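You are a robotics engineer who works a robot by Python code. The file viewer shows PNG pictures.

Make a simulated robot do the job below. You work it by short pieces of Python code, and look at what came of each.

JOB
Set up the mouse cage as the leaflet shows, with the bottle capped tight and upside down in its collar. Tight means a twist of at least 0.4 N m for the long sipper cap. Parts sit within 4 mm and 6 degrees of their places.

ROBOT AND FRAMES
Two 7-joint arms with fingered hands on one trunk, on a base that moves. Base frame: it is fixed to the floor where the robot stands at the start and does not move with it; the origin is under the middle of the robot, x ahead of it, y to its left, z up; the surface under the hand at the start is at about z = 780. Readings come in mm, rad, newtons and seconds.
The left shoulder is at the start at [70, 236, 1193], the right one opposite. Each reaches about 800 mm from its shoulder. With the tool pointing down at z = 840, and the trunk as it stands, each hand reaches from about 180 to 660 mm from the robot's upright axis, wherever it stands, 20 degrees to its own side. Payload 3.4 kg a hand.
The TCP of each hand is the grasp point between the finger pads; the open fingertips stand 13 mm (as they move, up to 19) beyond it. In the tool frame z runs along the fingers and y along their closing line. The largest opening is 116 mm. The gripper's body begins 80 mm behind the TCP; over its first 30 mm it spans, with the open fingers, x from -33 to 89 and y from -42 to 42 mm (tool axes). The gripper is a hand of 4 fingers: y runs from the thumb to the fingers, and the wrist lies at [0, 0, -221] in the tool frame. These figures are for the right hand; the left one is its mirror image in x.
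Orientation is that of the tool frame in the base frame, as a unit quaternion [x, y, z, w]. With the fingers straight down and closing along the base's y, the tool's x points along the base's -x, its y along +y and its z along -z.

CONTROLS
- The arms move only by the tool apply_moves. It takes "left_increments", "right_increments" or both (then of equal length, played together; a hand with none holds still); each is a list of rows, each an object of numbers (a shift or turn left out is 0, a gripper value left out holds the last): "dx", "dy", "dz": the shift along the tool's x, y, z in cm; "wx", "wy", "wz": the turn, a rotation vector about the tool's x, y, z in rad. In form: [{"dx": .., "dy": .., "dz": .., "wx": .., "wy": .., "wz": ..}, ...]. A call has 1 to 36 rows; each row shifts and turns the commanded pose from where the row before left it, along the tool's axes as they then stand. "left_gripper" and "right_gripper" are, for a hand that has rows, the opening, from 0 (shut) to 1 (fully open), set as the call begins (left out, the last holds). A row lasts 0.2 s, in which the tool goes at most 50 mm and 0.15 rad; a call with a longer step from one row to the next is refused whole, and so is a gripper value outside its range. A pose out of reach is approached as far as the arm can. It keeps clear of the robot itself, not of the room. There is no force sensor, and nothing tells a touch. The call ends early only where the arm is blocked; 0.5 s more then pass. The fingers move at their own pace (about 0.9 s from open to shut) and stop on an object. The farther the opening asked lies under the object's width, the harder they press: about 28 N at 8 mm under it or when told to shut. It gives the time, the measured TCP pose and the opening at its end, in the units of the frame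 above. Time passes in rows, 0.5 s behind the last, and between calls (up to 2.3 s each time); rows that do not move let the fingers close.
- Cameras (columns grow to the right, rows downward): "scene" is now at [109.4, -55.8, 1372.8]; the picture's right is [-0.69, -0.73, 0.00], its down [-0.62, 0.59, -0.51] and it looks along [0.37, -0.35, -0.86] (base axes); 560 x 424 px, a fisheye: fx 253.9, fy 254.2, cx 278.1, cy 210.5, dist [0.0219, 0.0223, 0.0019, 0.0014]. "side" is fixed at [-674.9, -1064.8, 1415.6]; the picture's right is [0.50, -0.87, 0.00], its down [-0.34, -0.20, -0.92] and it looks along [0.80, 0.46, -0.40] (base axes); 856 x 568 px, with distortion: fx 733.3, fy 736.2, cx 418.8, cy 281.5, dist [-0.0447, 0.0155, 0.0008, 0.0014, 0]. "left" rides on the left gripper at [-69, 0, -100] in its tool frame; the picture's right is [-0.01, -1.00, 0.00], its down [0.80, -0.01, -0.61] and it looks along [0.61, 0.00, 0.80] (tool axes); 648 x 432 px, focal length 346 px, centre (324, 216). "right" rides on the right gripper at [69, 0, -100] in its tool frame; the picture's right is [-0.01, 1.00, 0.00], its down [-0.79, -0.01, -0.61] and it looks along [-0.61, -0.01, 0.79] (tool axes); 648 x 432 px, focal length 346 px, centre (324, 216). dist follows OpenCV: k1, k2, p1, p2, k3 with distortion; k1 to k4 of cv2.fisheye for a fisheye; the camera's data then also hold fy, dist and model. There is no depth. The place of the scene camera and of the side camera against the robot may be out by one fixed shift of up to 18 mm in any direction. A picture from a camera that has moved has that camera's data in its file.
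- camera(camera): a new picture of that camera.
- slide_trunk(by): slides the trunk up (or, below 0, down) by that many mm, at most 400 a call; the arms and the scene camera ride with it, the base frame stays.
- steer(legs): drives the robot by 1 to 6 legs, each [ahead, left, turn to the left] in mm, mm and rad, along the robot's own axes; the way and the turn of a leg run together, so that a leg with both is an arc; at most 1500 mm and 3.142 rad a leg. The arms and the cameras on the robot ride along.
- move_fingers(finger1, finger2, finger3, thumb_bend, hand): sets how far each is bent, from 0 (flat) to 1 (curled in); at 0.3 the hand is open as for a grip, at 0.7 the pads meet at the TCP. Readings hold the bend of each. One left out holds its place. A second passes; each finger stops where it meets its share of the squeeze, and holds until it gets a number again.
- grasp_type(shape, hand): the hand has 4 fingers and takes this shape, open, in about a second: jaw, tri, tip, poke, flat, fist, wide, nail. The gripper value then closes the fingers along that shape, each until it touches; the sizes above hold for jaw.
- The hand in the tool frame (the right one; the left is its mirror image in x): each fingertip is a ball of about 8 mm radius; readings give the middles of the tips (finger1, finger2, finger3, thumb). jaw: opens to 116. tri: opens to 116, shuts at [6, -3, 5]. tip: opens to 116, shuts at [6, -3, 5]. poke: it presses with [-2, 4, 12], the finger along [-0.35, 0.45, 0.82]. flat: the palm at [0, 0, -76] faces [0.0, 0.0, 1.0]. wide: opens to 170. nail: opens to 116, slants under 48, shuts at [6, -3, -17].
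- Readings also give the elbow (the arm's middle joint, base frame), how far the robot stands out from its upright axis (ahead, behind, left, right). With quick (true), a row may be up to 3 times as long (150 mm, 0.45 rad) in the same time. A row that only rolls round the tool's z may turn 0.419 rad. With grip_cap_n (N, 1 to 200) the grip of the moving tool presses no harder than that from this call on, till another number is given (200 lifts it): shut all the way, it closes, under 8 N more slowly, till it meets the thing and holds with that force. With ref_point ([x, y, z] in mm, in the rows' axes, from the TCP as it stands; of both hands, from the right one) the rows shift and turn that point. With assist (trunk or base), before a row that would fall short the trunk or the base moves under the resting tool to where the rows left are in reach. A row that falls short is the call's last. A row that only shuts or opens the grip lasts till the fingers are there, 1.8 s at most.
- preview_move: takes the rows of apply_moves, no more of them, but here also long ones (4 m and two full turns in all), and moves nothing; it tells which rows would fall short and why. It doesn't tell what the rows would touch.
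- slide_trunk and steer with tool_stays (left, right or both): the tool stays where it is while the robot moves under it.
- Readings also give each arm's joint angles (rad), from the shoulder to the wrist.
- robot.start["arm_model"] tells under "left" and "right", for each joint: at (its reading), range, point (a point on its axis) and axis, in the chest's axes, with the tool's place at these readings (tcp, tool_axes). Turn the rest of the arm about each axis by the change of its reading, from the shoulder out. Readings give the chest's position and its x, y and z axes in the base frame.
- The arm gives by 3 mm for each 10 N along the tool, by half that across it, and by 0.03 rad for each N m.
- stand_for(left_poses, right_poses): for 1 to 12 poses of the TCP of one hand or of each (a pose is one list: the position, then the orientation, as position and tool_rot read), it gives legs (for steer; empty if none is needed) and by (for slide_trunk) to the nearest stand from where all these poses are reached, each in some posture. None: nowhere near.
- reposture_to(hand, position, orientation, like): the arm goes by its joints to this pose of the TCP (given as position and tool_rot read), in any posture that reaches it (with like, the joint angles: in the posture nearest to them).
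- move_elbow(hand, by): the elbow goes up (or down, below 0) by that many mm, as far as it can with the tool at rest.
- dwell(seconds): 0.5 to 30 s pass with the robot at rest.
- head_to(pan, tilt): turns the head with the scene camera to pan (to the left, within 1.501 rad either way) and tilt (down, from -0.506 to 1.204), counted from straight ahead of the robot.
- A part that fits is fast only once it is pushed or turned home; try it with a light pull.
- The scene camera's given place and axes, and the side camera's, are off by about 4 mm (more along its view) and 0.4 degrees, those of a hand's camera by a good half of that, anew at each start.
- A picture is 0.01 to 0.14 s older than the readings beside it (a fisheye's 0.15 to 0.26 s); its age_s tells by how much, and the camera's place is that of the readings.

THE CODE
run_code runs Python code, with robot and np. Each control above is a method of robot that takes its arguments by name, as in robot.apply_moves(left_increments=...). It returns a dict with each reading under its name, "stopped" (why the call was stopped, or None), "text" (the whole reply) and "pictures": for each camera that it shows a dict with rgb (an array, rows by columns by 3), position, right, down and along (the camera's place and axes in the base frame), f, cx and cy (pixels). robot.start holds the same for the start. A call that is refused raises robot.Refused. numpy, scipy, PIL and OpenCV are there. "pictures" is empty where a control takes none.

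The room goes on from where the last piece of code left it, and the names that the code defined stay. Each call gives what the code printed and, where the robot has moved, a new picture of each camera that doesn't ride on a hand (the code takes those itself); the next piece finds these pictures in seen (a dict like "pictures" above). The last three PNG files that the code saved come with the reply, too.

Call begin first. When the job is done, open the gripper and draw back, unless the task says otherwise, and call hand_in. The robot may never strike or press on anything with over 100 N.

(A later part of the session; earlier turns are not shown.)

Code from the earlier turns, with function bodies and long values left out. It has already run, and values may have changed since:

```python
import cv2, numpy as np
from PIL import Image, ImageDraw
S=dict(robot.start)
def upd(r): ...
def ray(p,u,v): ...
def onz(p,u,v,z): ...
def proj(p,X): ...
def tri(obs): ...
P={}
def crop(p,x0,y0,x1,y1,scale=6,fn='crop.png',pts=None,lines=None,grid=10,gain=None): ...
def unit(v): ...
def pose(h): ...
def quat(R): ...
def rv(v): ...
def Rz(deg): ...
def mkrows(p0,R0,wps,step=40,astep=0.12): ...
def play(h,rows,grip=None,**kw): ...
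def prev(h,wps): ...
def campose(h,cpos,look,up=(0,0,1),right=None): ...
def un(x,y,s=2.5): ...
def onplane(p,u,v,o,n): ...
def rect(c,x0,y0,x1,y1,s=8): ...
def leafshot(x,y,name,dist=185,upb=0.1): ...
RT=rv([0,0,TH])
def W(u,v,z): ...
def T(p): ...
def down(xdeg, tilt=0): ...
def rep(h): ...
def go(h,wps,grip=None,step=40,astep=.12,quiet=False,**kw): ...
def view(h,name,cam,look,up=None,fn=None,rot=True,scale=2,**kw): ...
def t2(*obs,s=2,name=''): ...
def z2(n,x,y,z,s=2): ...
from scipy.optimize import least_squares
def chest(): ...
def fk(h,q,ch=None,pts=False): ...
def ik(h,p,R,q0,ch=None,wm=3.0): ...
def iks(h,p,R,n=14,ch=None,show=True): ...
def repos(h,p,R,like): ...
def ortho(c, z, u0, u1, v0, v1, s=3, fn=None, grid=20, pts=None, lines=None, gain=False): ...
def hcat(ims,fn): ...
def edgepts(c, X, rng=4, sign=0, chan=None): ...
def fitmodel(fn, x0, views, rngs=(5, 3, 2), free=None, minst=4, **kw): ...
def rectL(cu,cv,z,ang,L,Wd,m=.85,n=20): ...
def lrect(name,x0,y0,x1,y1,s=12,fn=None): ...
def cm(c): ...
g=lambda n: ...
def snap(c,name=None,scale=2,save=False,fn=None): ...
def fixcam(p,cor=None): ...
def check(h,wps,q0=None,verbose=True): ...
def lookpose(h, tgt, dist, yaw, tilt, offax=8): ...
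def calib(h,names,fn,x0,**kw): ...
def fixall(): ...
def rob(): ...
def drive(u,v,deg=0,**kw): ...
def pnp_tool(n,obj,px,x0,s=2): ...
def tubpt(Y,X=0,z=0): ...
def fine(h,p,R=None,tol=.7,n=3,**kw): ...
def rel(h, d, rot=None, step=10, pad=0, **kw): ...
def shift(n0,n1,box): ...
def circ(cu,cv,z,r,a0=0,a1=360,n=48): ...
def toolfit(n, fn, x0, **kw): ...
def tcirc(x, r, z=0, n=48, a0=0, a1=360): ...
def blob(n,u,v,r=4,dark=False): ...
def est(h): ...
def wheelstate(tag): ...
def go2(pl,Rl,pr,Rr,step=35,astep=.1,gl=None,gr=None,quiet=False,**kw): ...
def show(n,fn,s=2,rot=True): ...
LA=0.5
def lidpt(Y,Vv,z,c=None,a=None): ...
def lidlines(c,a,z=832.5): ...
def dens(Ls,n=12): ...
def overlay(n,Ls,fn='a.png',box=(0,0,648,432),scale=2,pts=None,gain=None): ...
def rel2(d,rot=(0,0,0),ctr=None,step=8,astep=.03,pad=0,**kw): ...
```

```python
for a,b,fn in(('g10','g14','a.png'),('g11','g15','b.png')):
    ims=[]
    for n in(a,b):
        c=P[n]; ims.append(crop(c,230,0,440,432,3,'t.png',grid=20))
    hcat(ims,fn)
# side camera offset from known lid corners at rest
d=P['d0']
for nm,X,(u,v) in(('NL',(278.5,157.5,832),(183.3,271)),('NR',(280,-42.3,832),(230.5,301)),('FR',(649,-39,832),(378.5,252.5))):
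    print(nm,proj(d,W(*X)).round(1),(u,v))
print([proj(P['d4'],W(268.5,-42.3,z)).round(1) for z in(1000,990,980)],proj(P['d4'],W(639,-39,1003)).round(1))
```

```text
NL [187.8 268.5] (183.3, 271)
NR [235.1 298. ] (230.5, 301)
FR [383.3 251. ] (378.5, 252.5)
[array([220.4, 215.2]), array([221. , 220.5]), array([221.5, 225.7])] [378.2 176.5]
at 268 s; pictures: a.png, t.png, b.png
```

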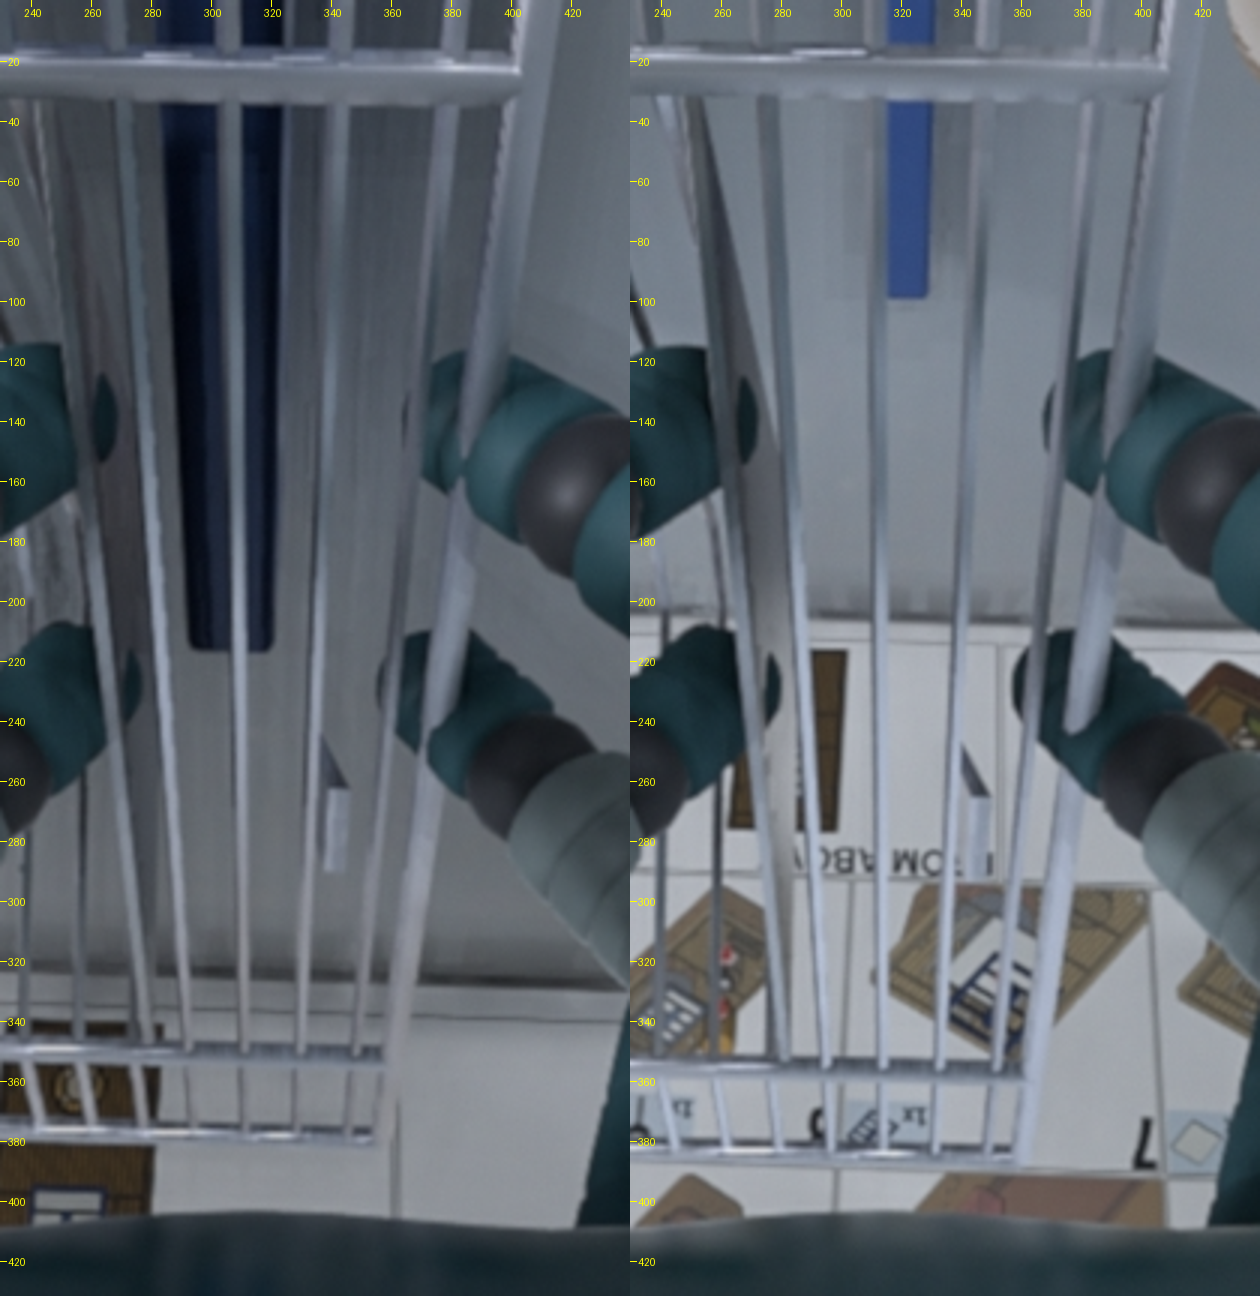

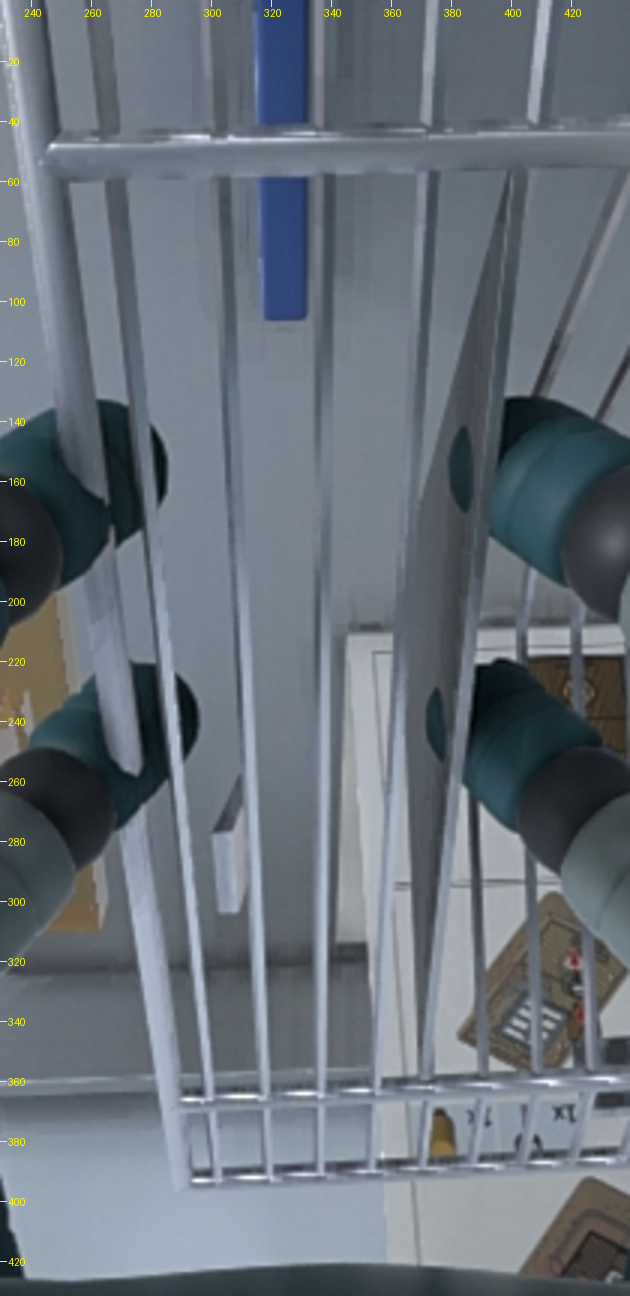

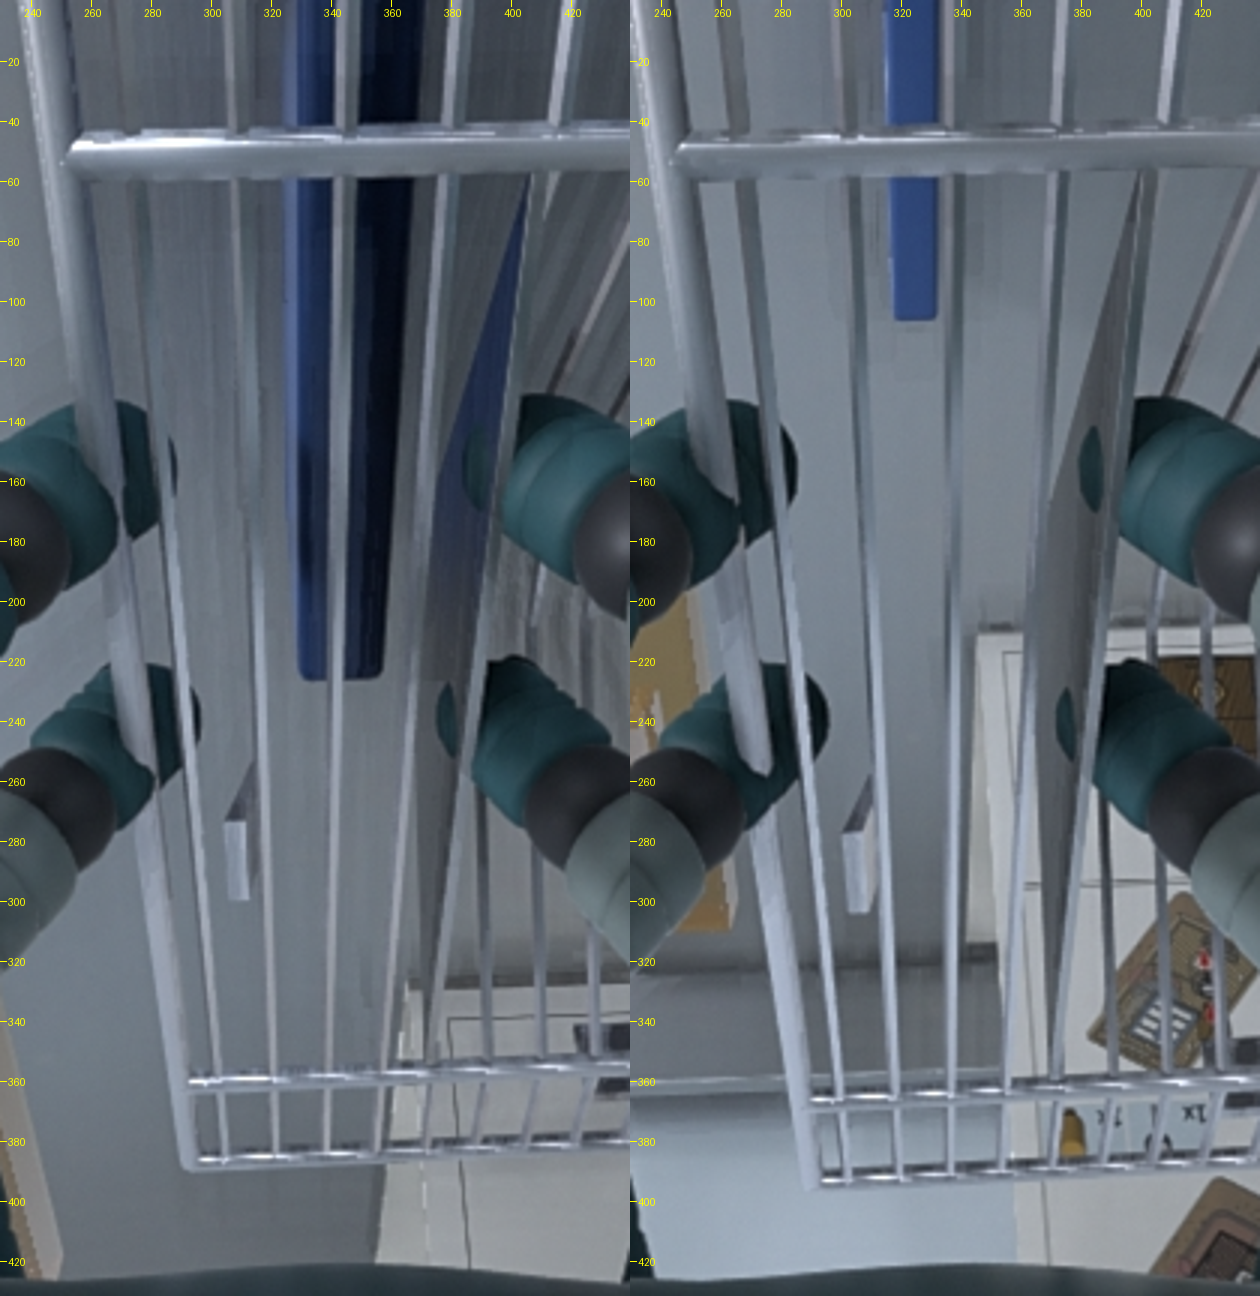

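```python
drive(-10,-632)
rep('left');rep('right')
snap('left','g16');snap('right','g17'); snap('scene','s2')
hcat([Image.fromarray(P[n]['rgb'][::-1,::-1]) for n in('g16','g17')],'a.png')
crop(P['s2'],190,120,370,320,6,'b.png')
ims=[crop(P[n],230,0,440,432,3,'t.png',grid=20) for n in('g16','g17')]; hcat(ims,'t.png')
```

```text
robot [  -8.2 -626.3   -0.5] [586.0, 263.0, 393.0, 375.0]
left T [ 526.  -545.8  999. ] x [1.    0.019 0.008] z [ 0.009 -0.027 -1.   ] gap 33.0 q [ 1.56  0.43 -1.47  1.39  1.55 -1.64 -0.58] elb [ 324. -309. 1191.]
right T [ 527.1 -702.3  999.3] x [-1.    -0.011 -0.009] z [ 0.009  0.032 -0.999] gap 33.1 q [ 1.77  0.36 -1.76  1.33  1.79 -1.47 -0.64] elb [ 320. -941. 1239.]
at 272 s; pictures: scene, side, a.png, b.png, t.png
```

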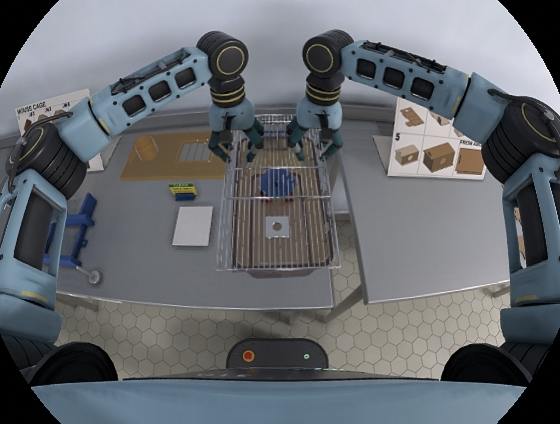

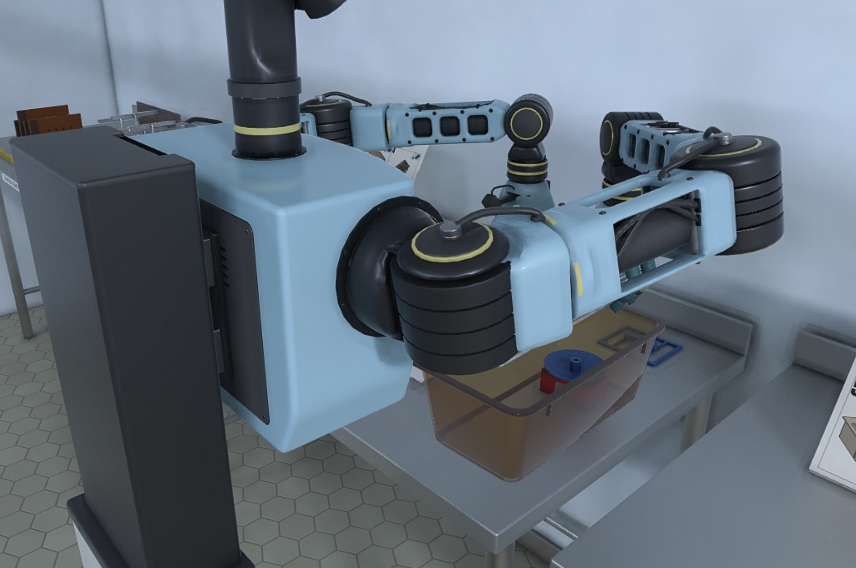

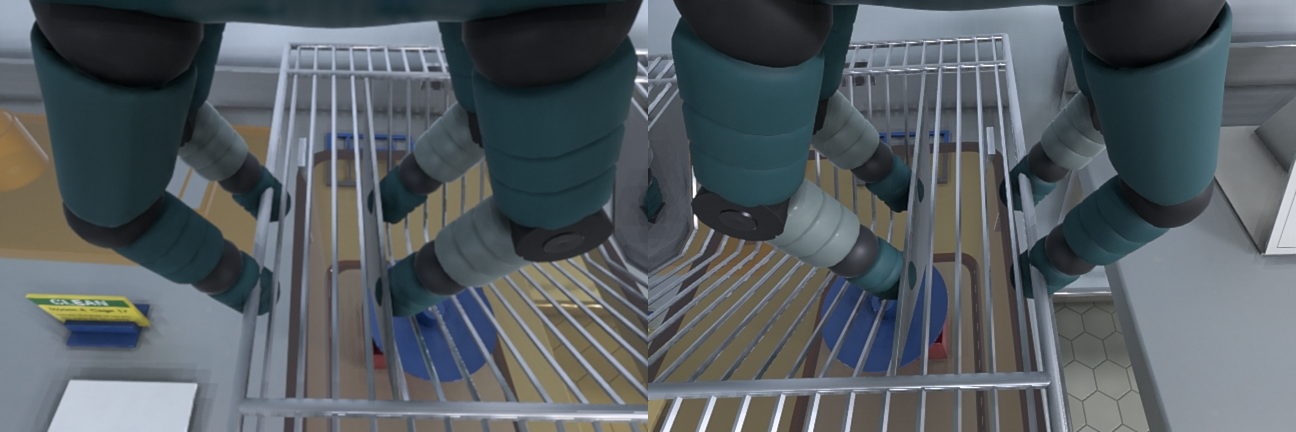

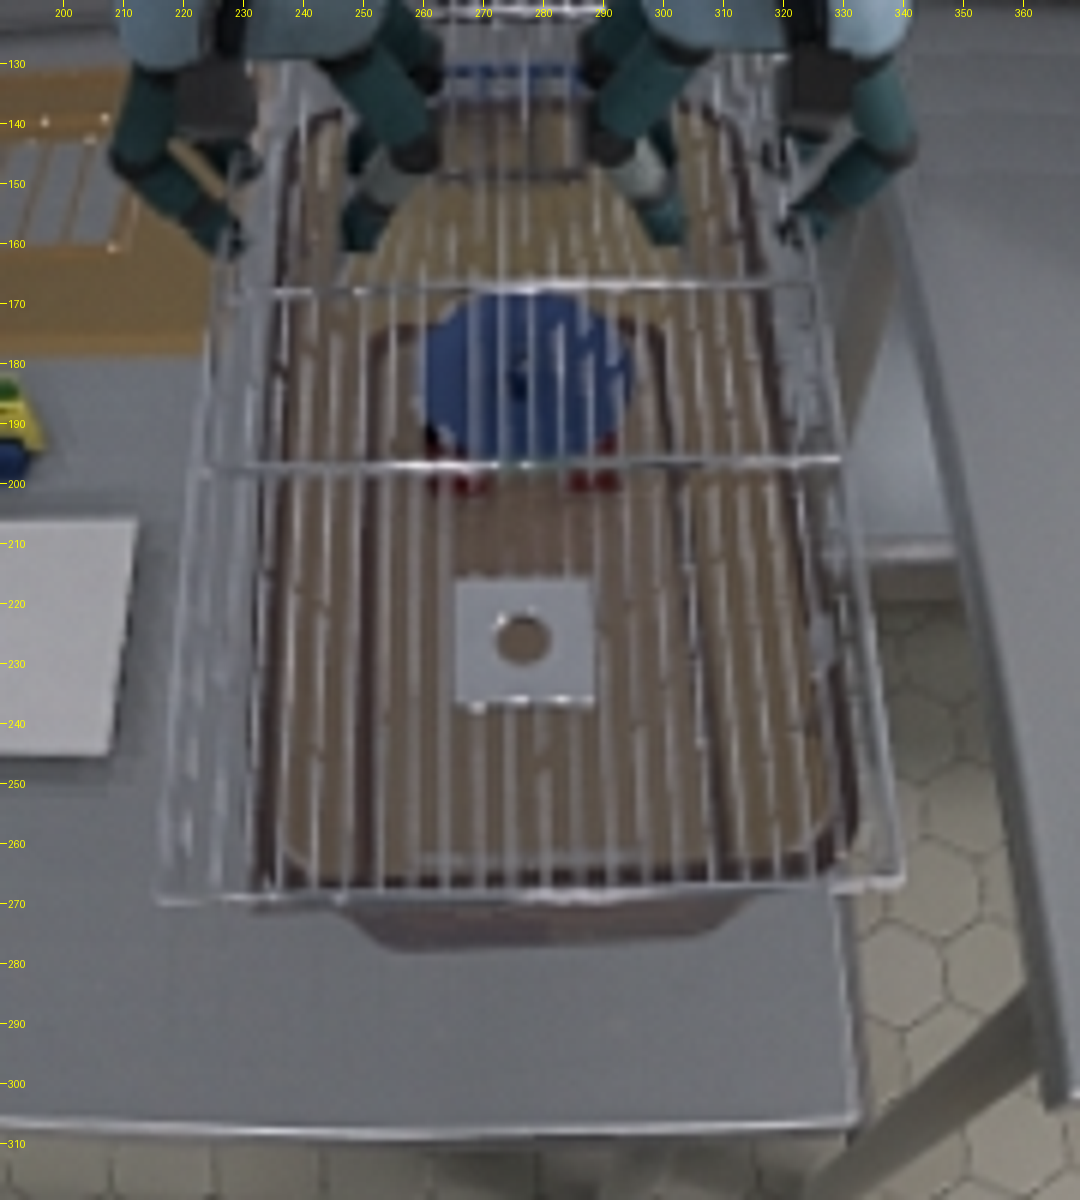

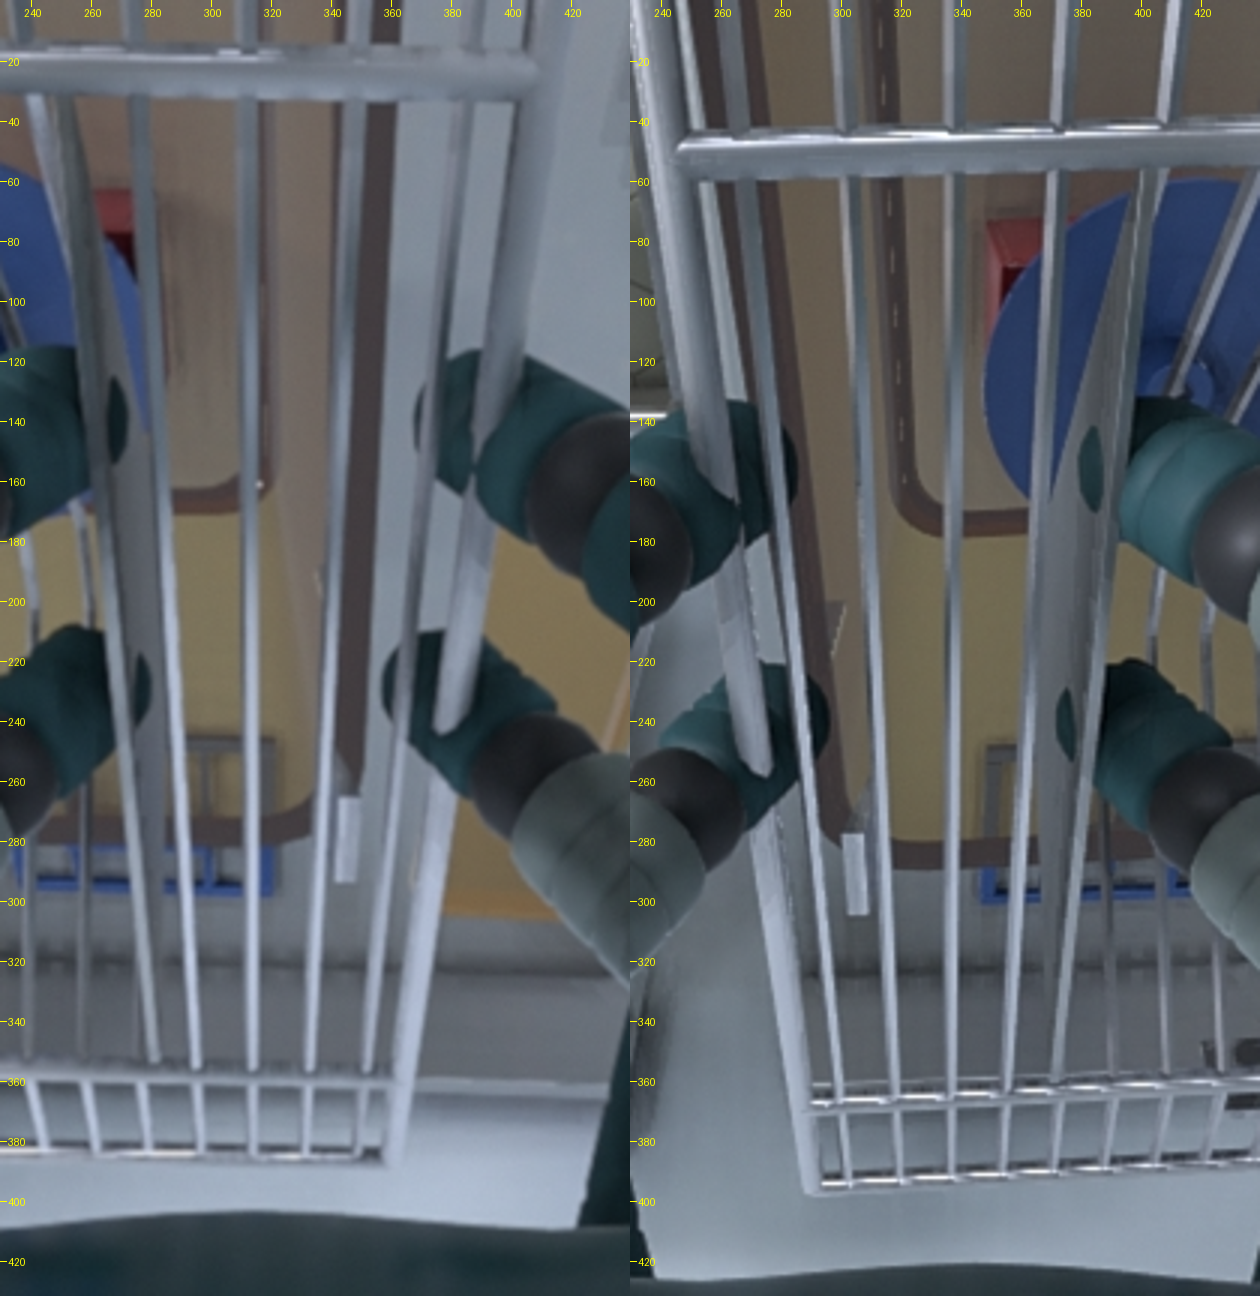

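```python
LIDF={'left':([[184.5,100,0],[159.5,100,0],[19.5,100,0],[159.5,60,0],[19.5,60,0]],[(359.3,385),(362,359.5),(409.5,26.5),(280,356),(247,25)]),
      'right':([[184.5,-100,0],[159.5,-100,0],[19.5,-100,0],[159.5,-60,0],[19.5,-60,0]],[(289.5,395.5),(287,368),(244,52),(370,364),(403,49)])}
def lidpose(nl,nr,x0):
    def f(x):
        R=rv(np.radians(x[3:])); return np.concatenate([(proj(P[n],(np.array(LIDF[h][0])@R.T+x[:3])@RT.T)-LIDF[h][1]).ravel() for h,n in(('left',nl),('right',nr))])
    s=least_squares(f,x0); print('lid',s.x.round(2),'rms',np.sqrt(np.mean(s.fun**2)).round(2)); return s.x
lp=lidpose('g16','g17',np.array([456,-624,1000,0,0,0.]))
tub=np.array([481.9,-633.2,915.6,2.3,373,203.8])
ims=[overlay(n,rectL(*tub,m=1)+rectL(*tub[:4],351.5,181.5,m=1),'t.png',box=(230,0,440,432),scale=3) for n in('g16','g17')]; hcat(ims,'t.png')
# scene camera offset from the tub's square corner and rim
overlay('s2',rectL(*tub,m=1)+rectL(458.9,-400.4,794,0.6,120,100,m=1),'b.png',box=(160,120,370,320),scale=5)
```

```text
lid [ 454.77 -625.56 1001.15   -0.83   -2.83    0.52] rms 1.11
at 272 s; pictures: t.png, b.png
```

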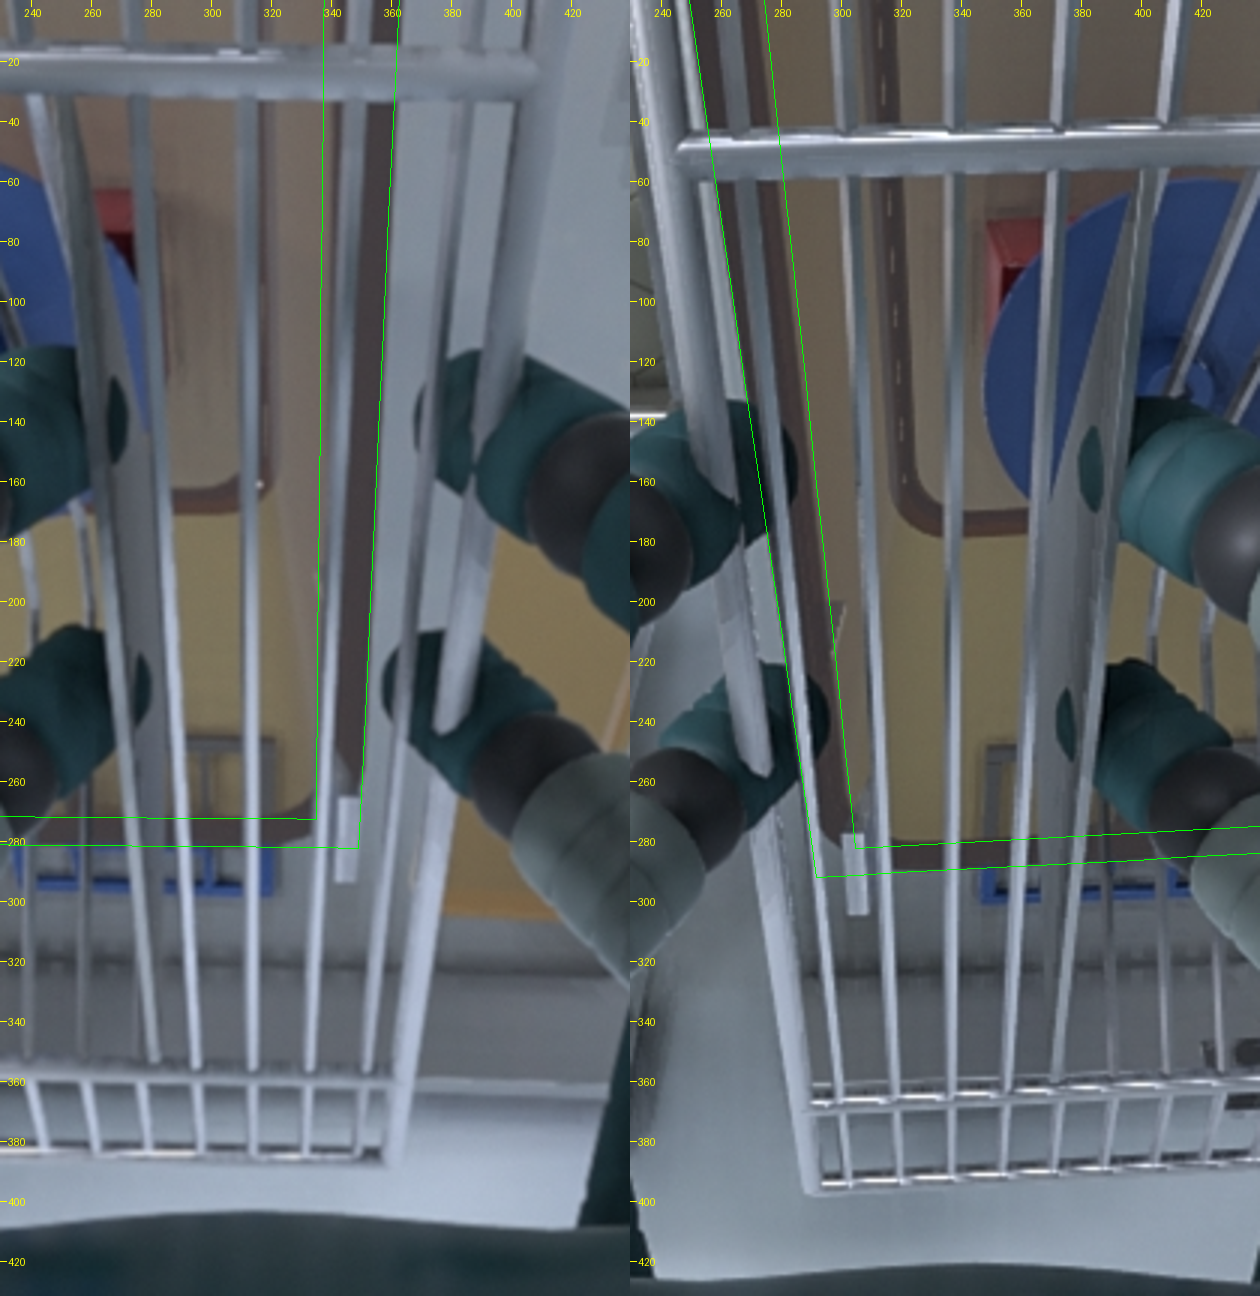

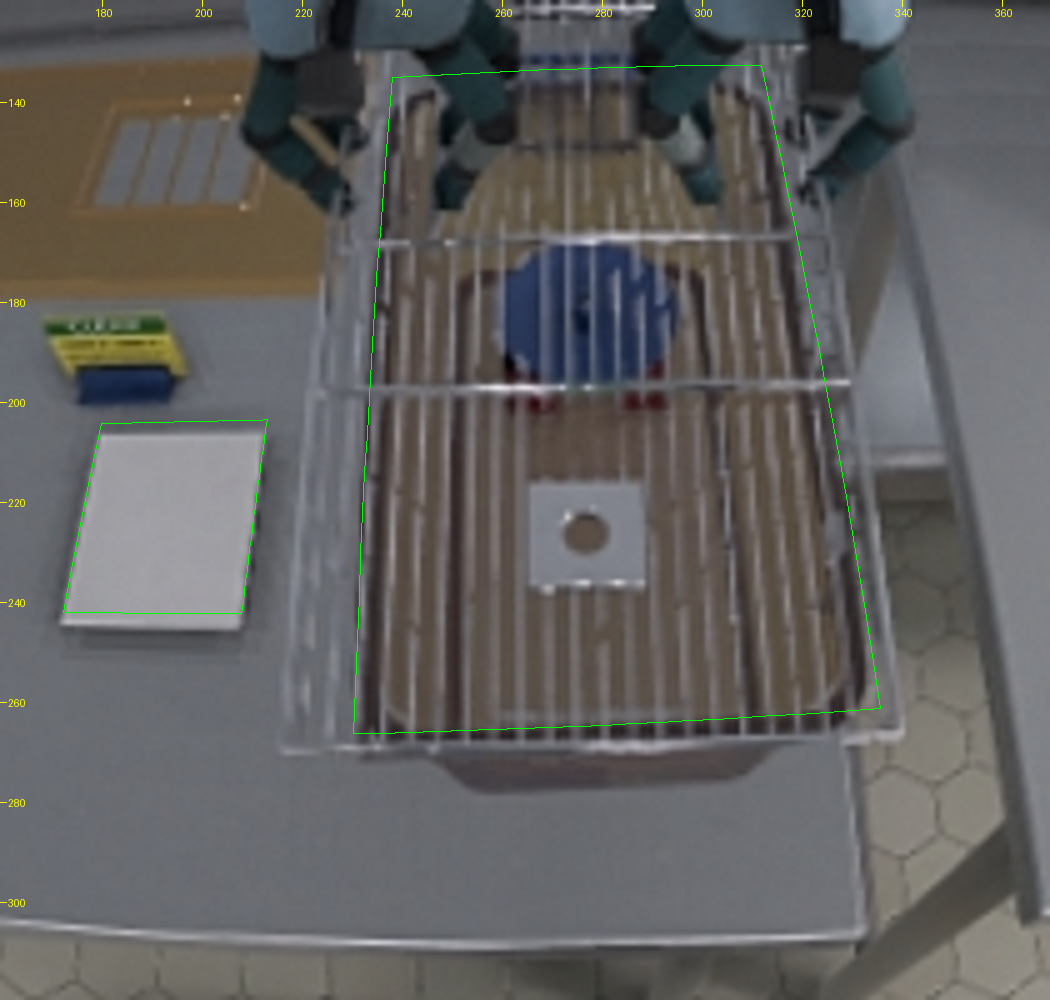

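```python
def track(h,n0,n1,pts,r=9):
    # follow small patches of a held part between two pictures
    g=lambda n:cv2.GaussianBlur(cv2.cvtColor(P[n]['rgb'],cv2.COLOR_RGB2GRAY),(0,0),.8)
    p1,st,err=cv2.calcOpticalFlowPyrLK(g(n0),g(n1),np.array(pts,np.float32),None,winSize=(2*r+1,2*r+1),maxLevel=1)
    return p1
rel2((482-lp[0],-633.2-lp[1],-25),(0.4,2.4,1.8),ctr=W(*lp[:3]),step=8,astep=.015)
rel2((0,0,-30),step=8)
snap('left','g18');snap('right','g19'); snap('scene','s3')
lp2=lidpose('g18','g19',lp)
ims=[overlay(n,rectL(*tub,m=1),'t.png',box=(230,0,440,432),scale=3) for n in('g18','g19')]; hcat(ims,'t.png')
crop(P['s3'],190,120,370,320,6,'b.png')
```

```text
rel2 (np.float64(27.230490062181104), np.float64(-7.6388396097499935), -25) (0.4, 2.4, 1.8) L [ 550.8 -553.3  971.9] R [ 558.1 -709.5  971.4] dist 156.3 gaps 33.1 33.0 zax [-0.034 -0.023 -0.999] [-0.038  0.04  -0.998]
rel2 (0, 0, -30) (0, 0, 0) L [ 550.2 -552.9  941.7] R [ 556.7 -708.4  942. ] dist 155.7 gaps 33.1 33.0 zax [-0.033 -0.022 -0.999] [-0.036  0.04  -0.999]
lid [ 482.16 -633.96  946.91   -0.24   -0.43    2.03] rms 1.71
at 275 s; pictures: scene, side, t.png, b.png
```

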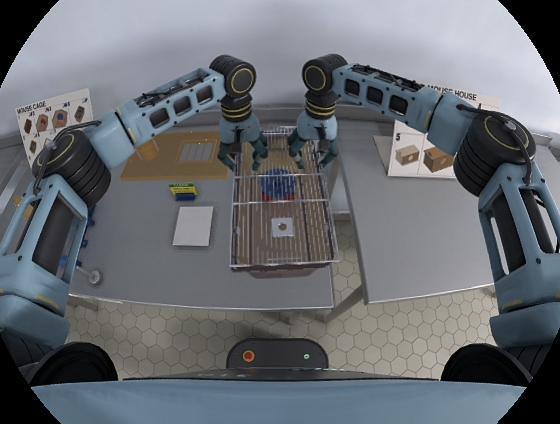

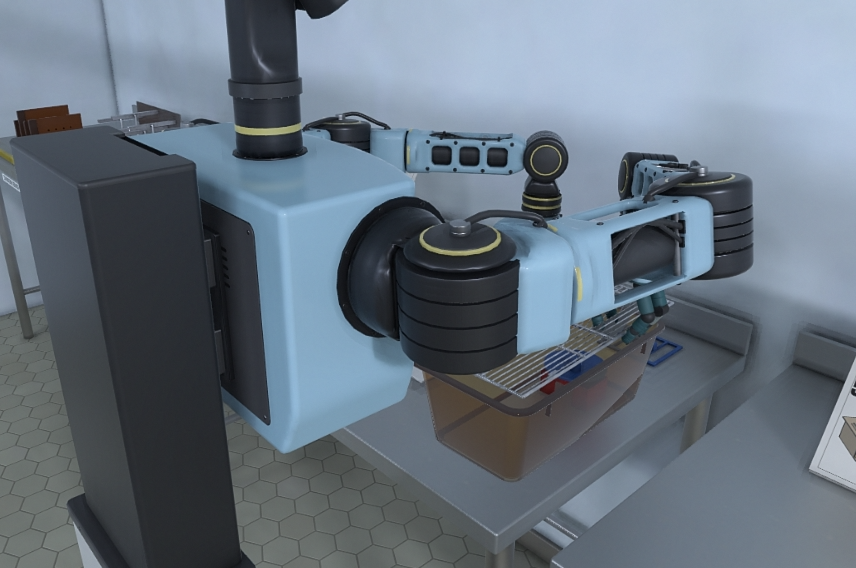

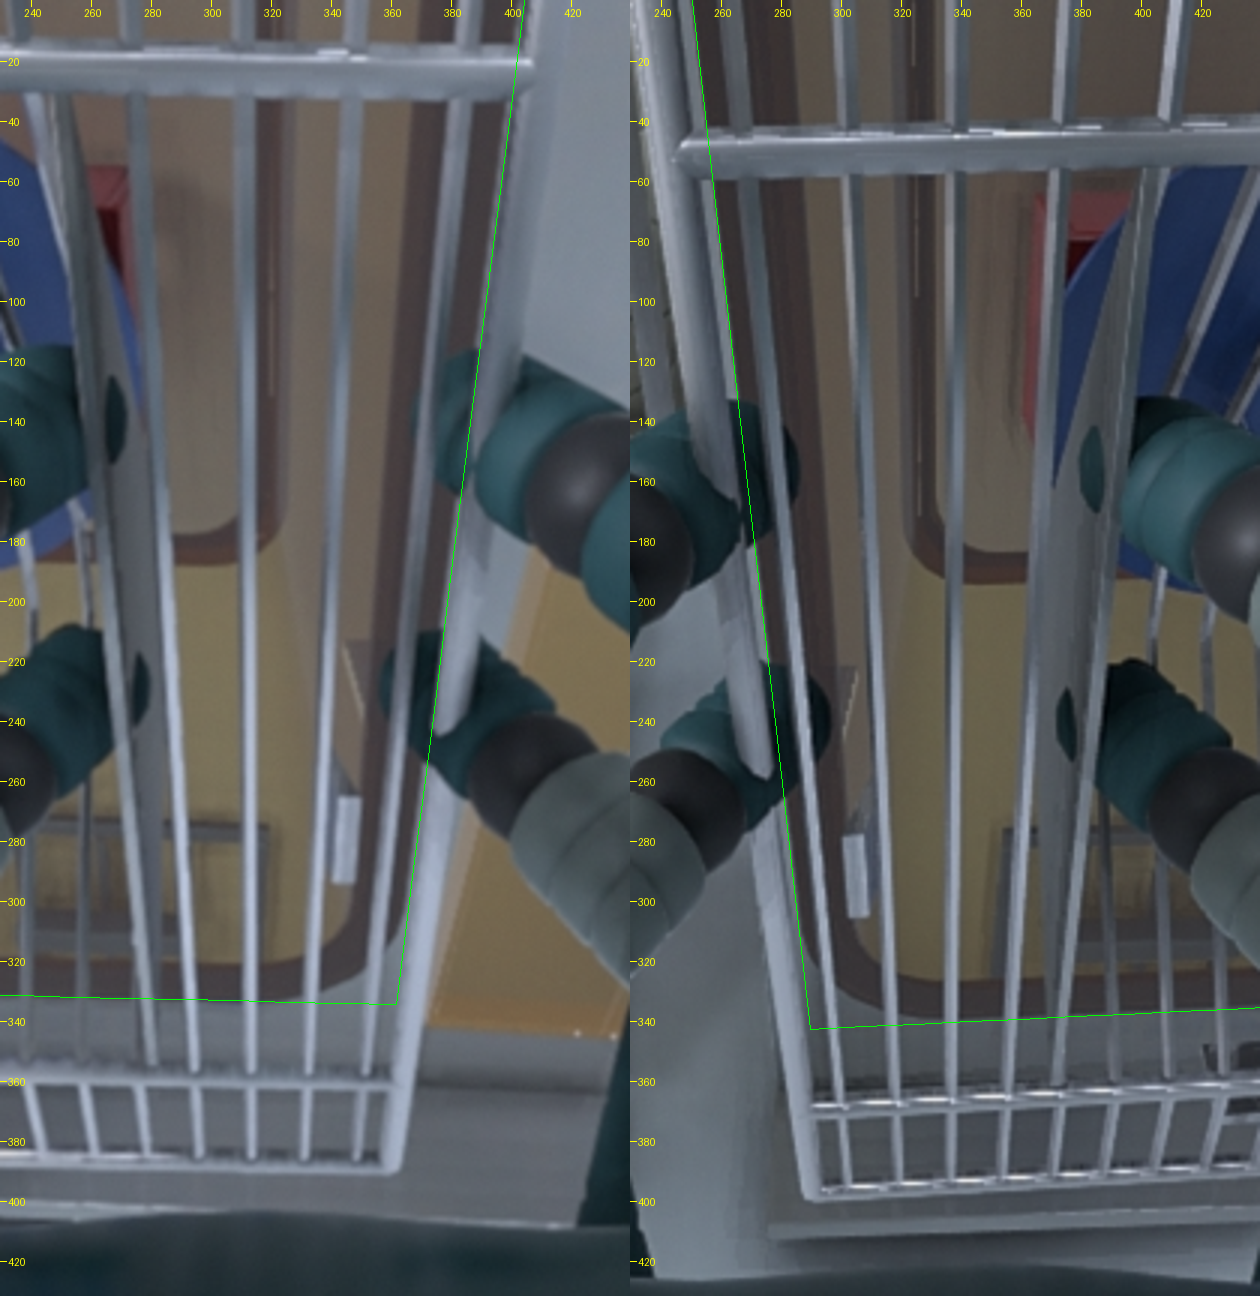

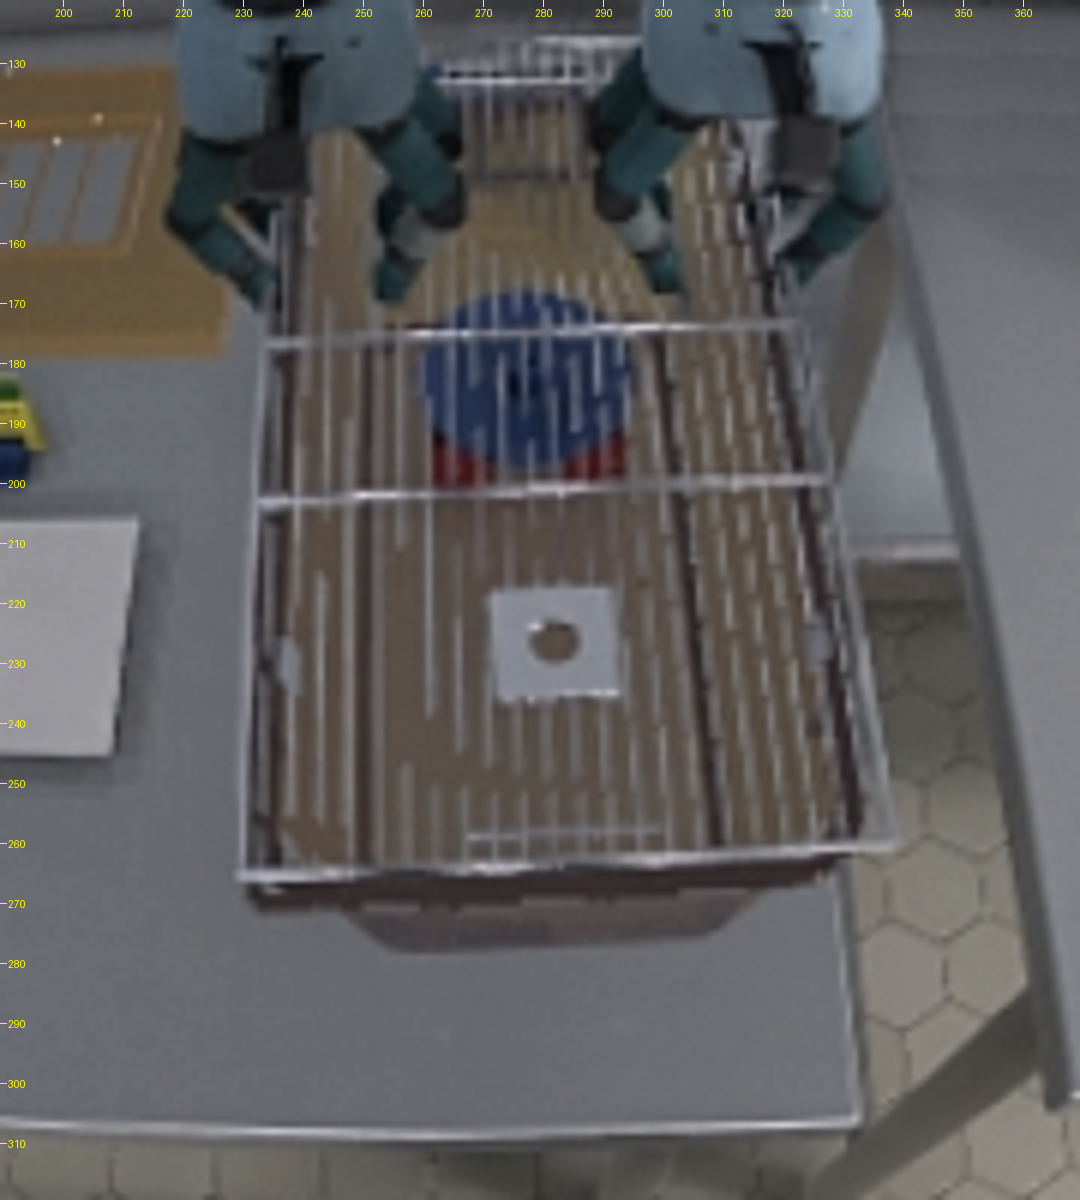

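```python
rel2((0,0.5,-12.5),(0,0,0.2),ctr=W(*lp2[:3]),step=4)
snap('left','g20');snap('right','g21'); snap('side','d5')
for g in(0.26,0.295):
    upd(robot.apply_moves(left_increments=[dict(dx=0)]*2,right_increments=[dict(dx=0)]*2,left_gripper=g,right_gripper=g))
    print(g); rep('left');rep('right')
snap('left','g22');snap('right','g23'); snap('side','d6')
ims=[overlay(n,rectL(*tub,m=1),'t.png',box=(230,0,440,432),scale=3) for n in('g22','g23')]; hcat(ims,'t.png')
crop(P['d6'],460,270,700,440,5,'b.png')
```

```text
rel2 (0, 0.5, -12.5) (0, 0, 0.2) L [ 549.6 -552.8  929.8] R [ 557.8 -708.7  929.9] dist 156.2 gaps 33.1 33.3 zax [-0.03  -0.026 -0.999] [-0.034  0.043 -0.999]
0.26
left T [ 549.3 -551.4  928.4] x [ 0.998  0.051 -0.033] z [-0.032 -0.012 -0.999] gap 33.4 q [ 1.45  0.31 -1.51  1.15  1.49 -1.56 -0.67] elb [ 331. -343. 1160.]
right T [ 557.5 -708.9  929.5] x [-0.999 -0.039  0.036] z [-0.037  0.026 -0.999] gap 33.2 q [ 1.61  0.25 -1.78  1.07  1.74 -1.42 -0.82] elb [ 328. -911. 1194.]
0.295
left T [ 549.2 -551.9  928.7] x [ 0.998  0.049 -0.036] z [-0.036  0.009 -0.999] gap 35.3 q [ 1.46  0.3  -1.52  1.14  1.48 -1.57 -0.67] elb [ 331. -343. 1162.]
right T [ 557.  -708.6  929.5] x [-0.999 -0.037  0.036] z [-0.037  0.012 -0.999] gap 34.9 q [ 1.61  0.24 -1.78  1.06  1.74 -1.43 -0.82] elb [ 327. -907. 1197.]
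at 279 s; pictures: scene, side, t.png, b.png
```

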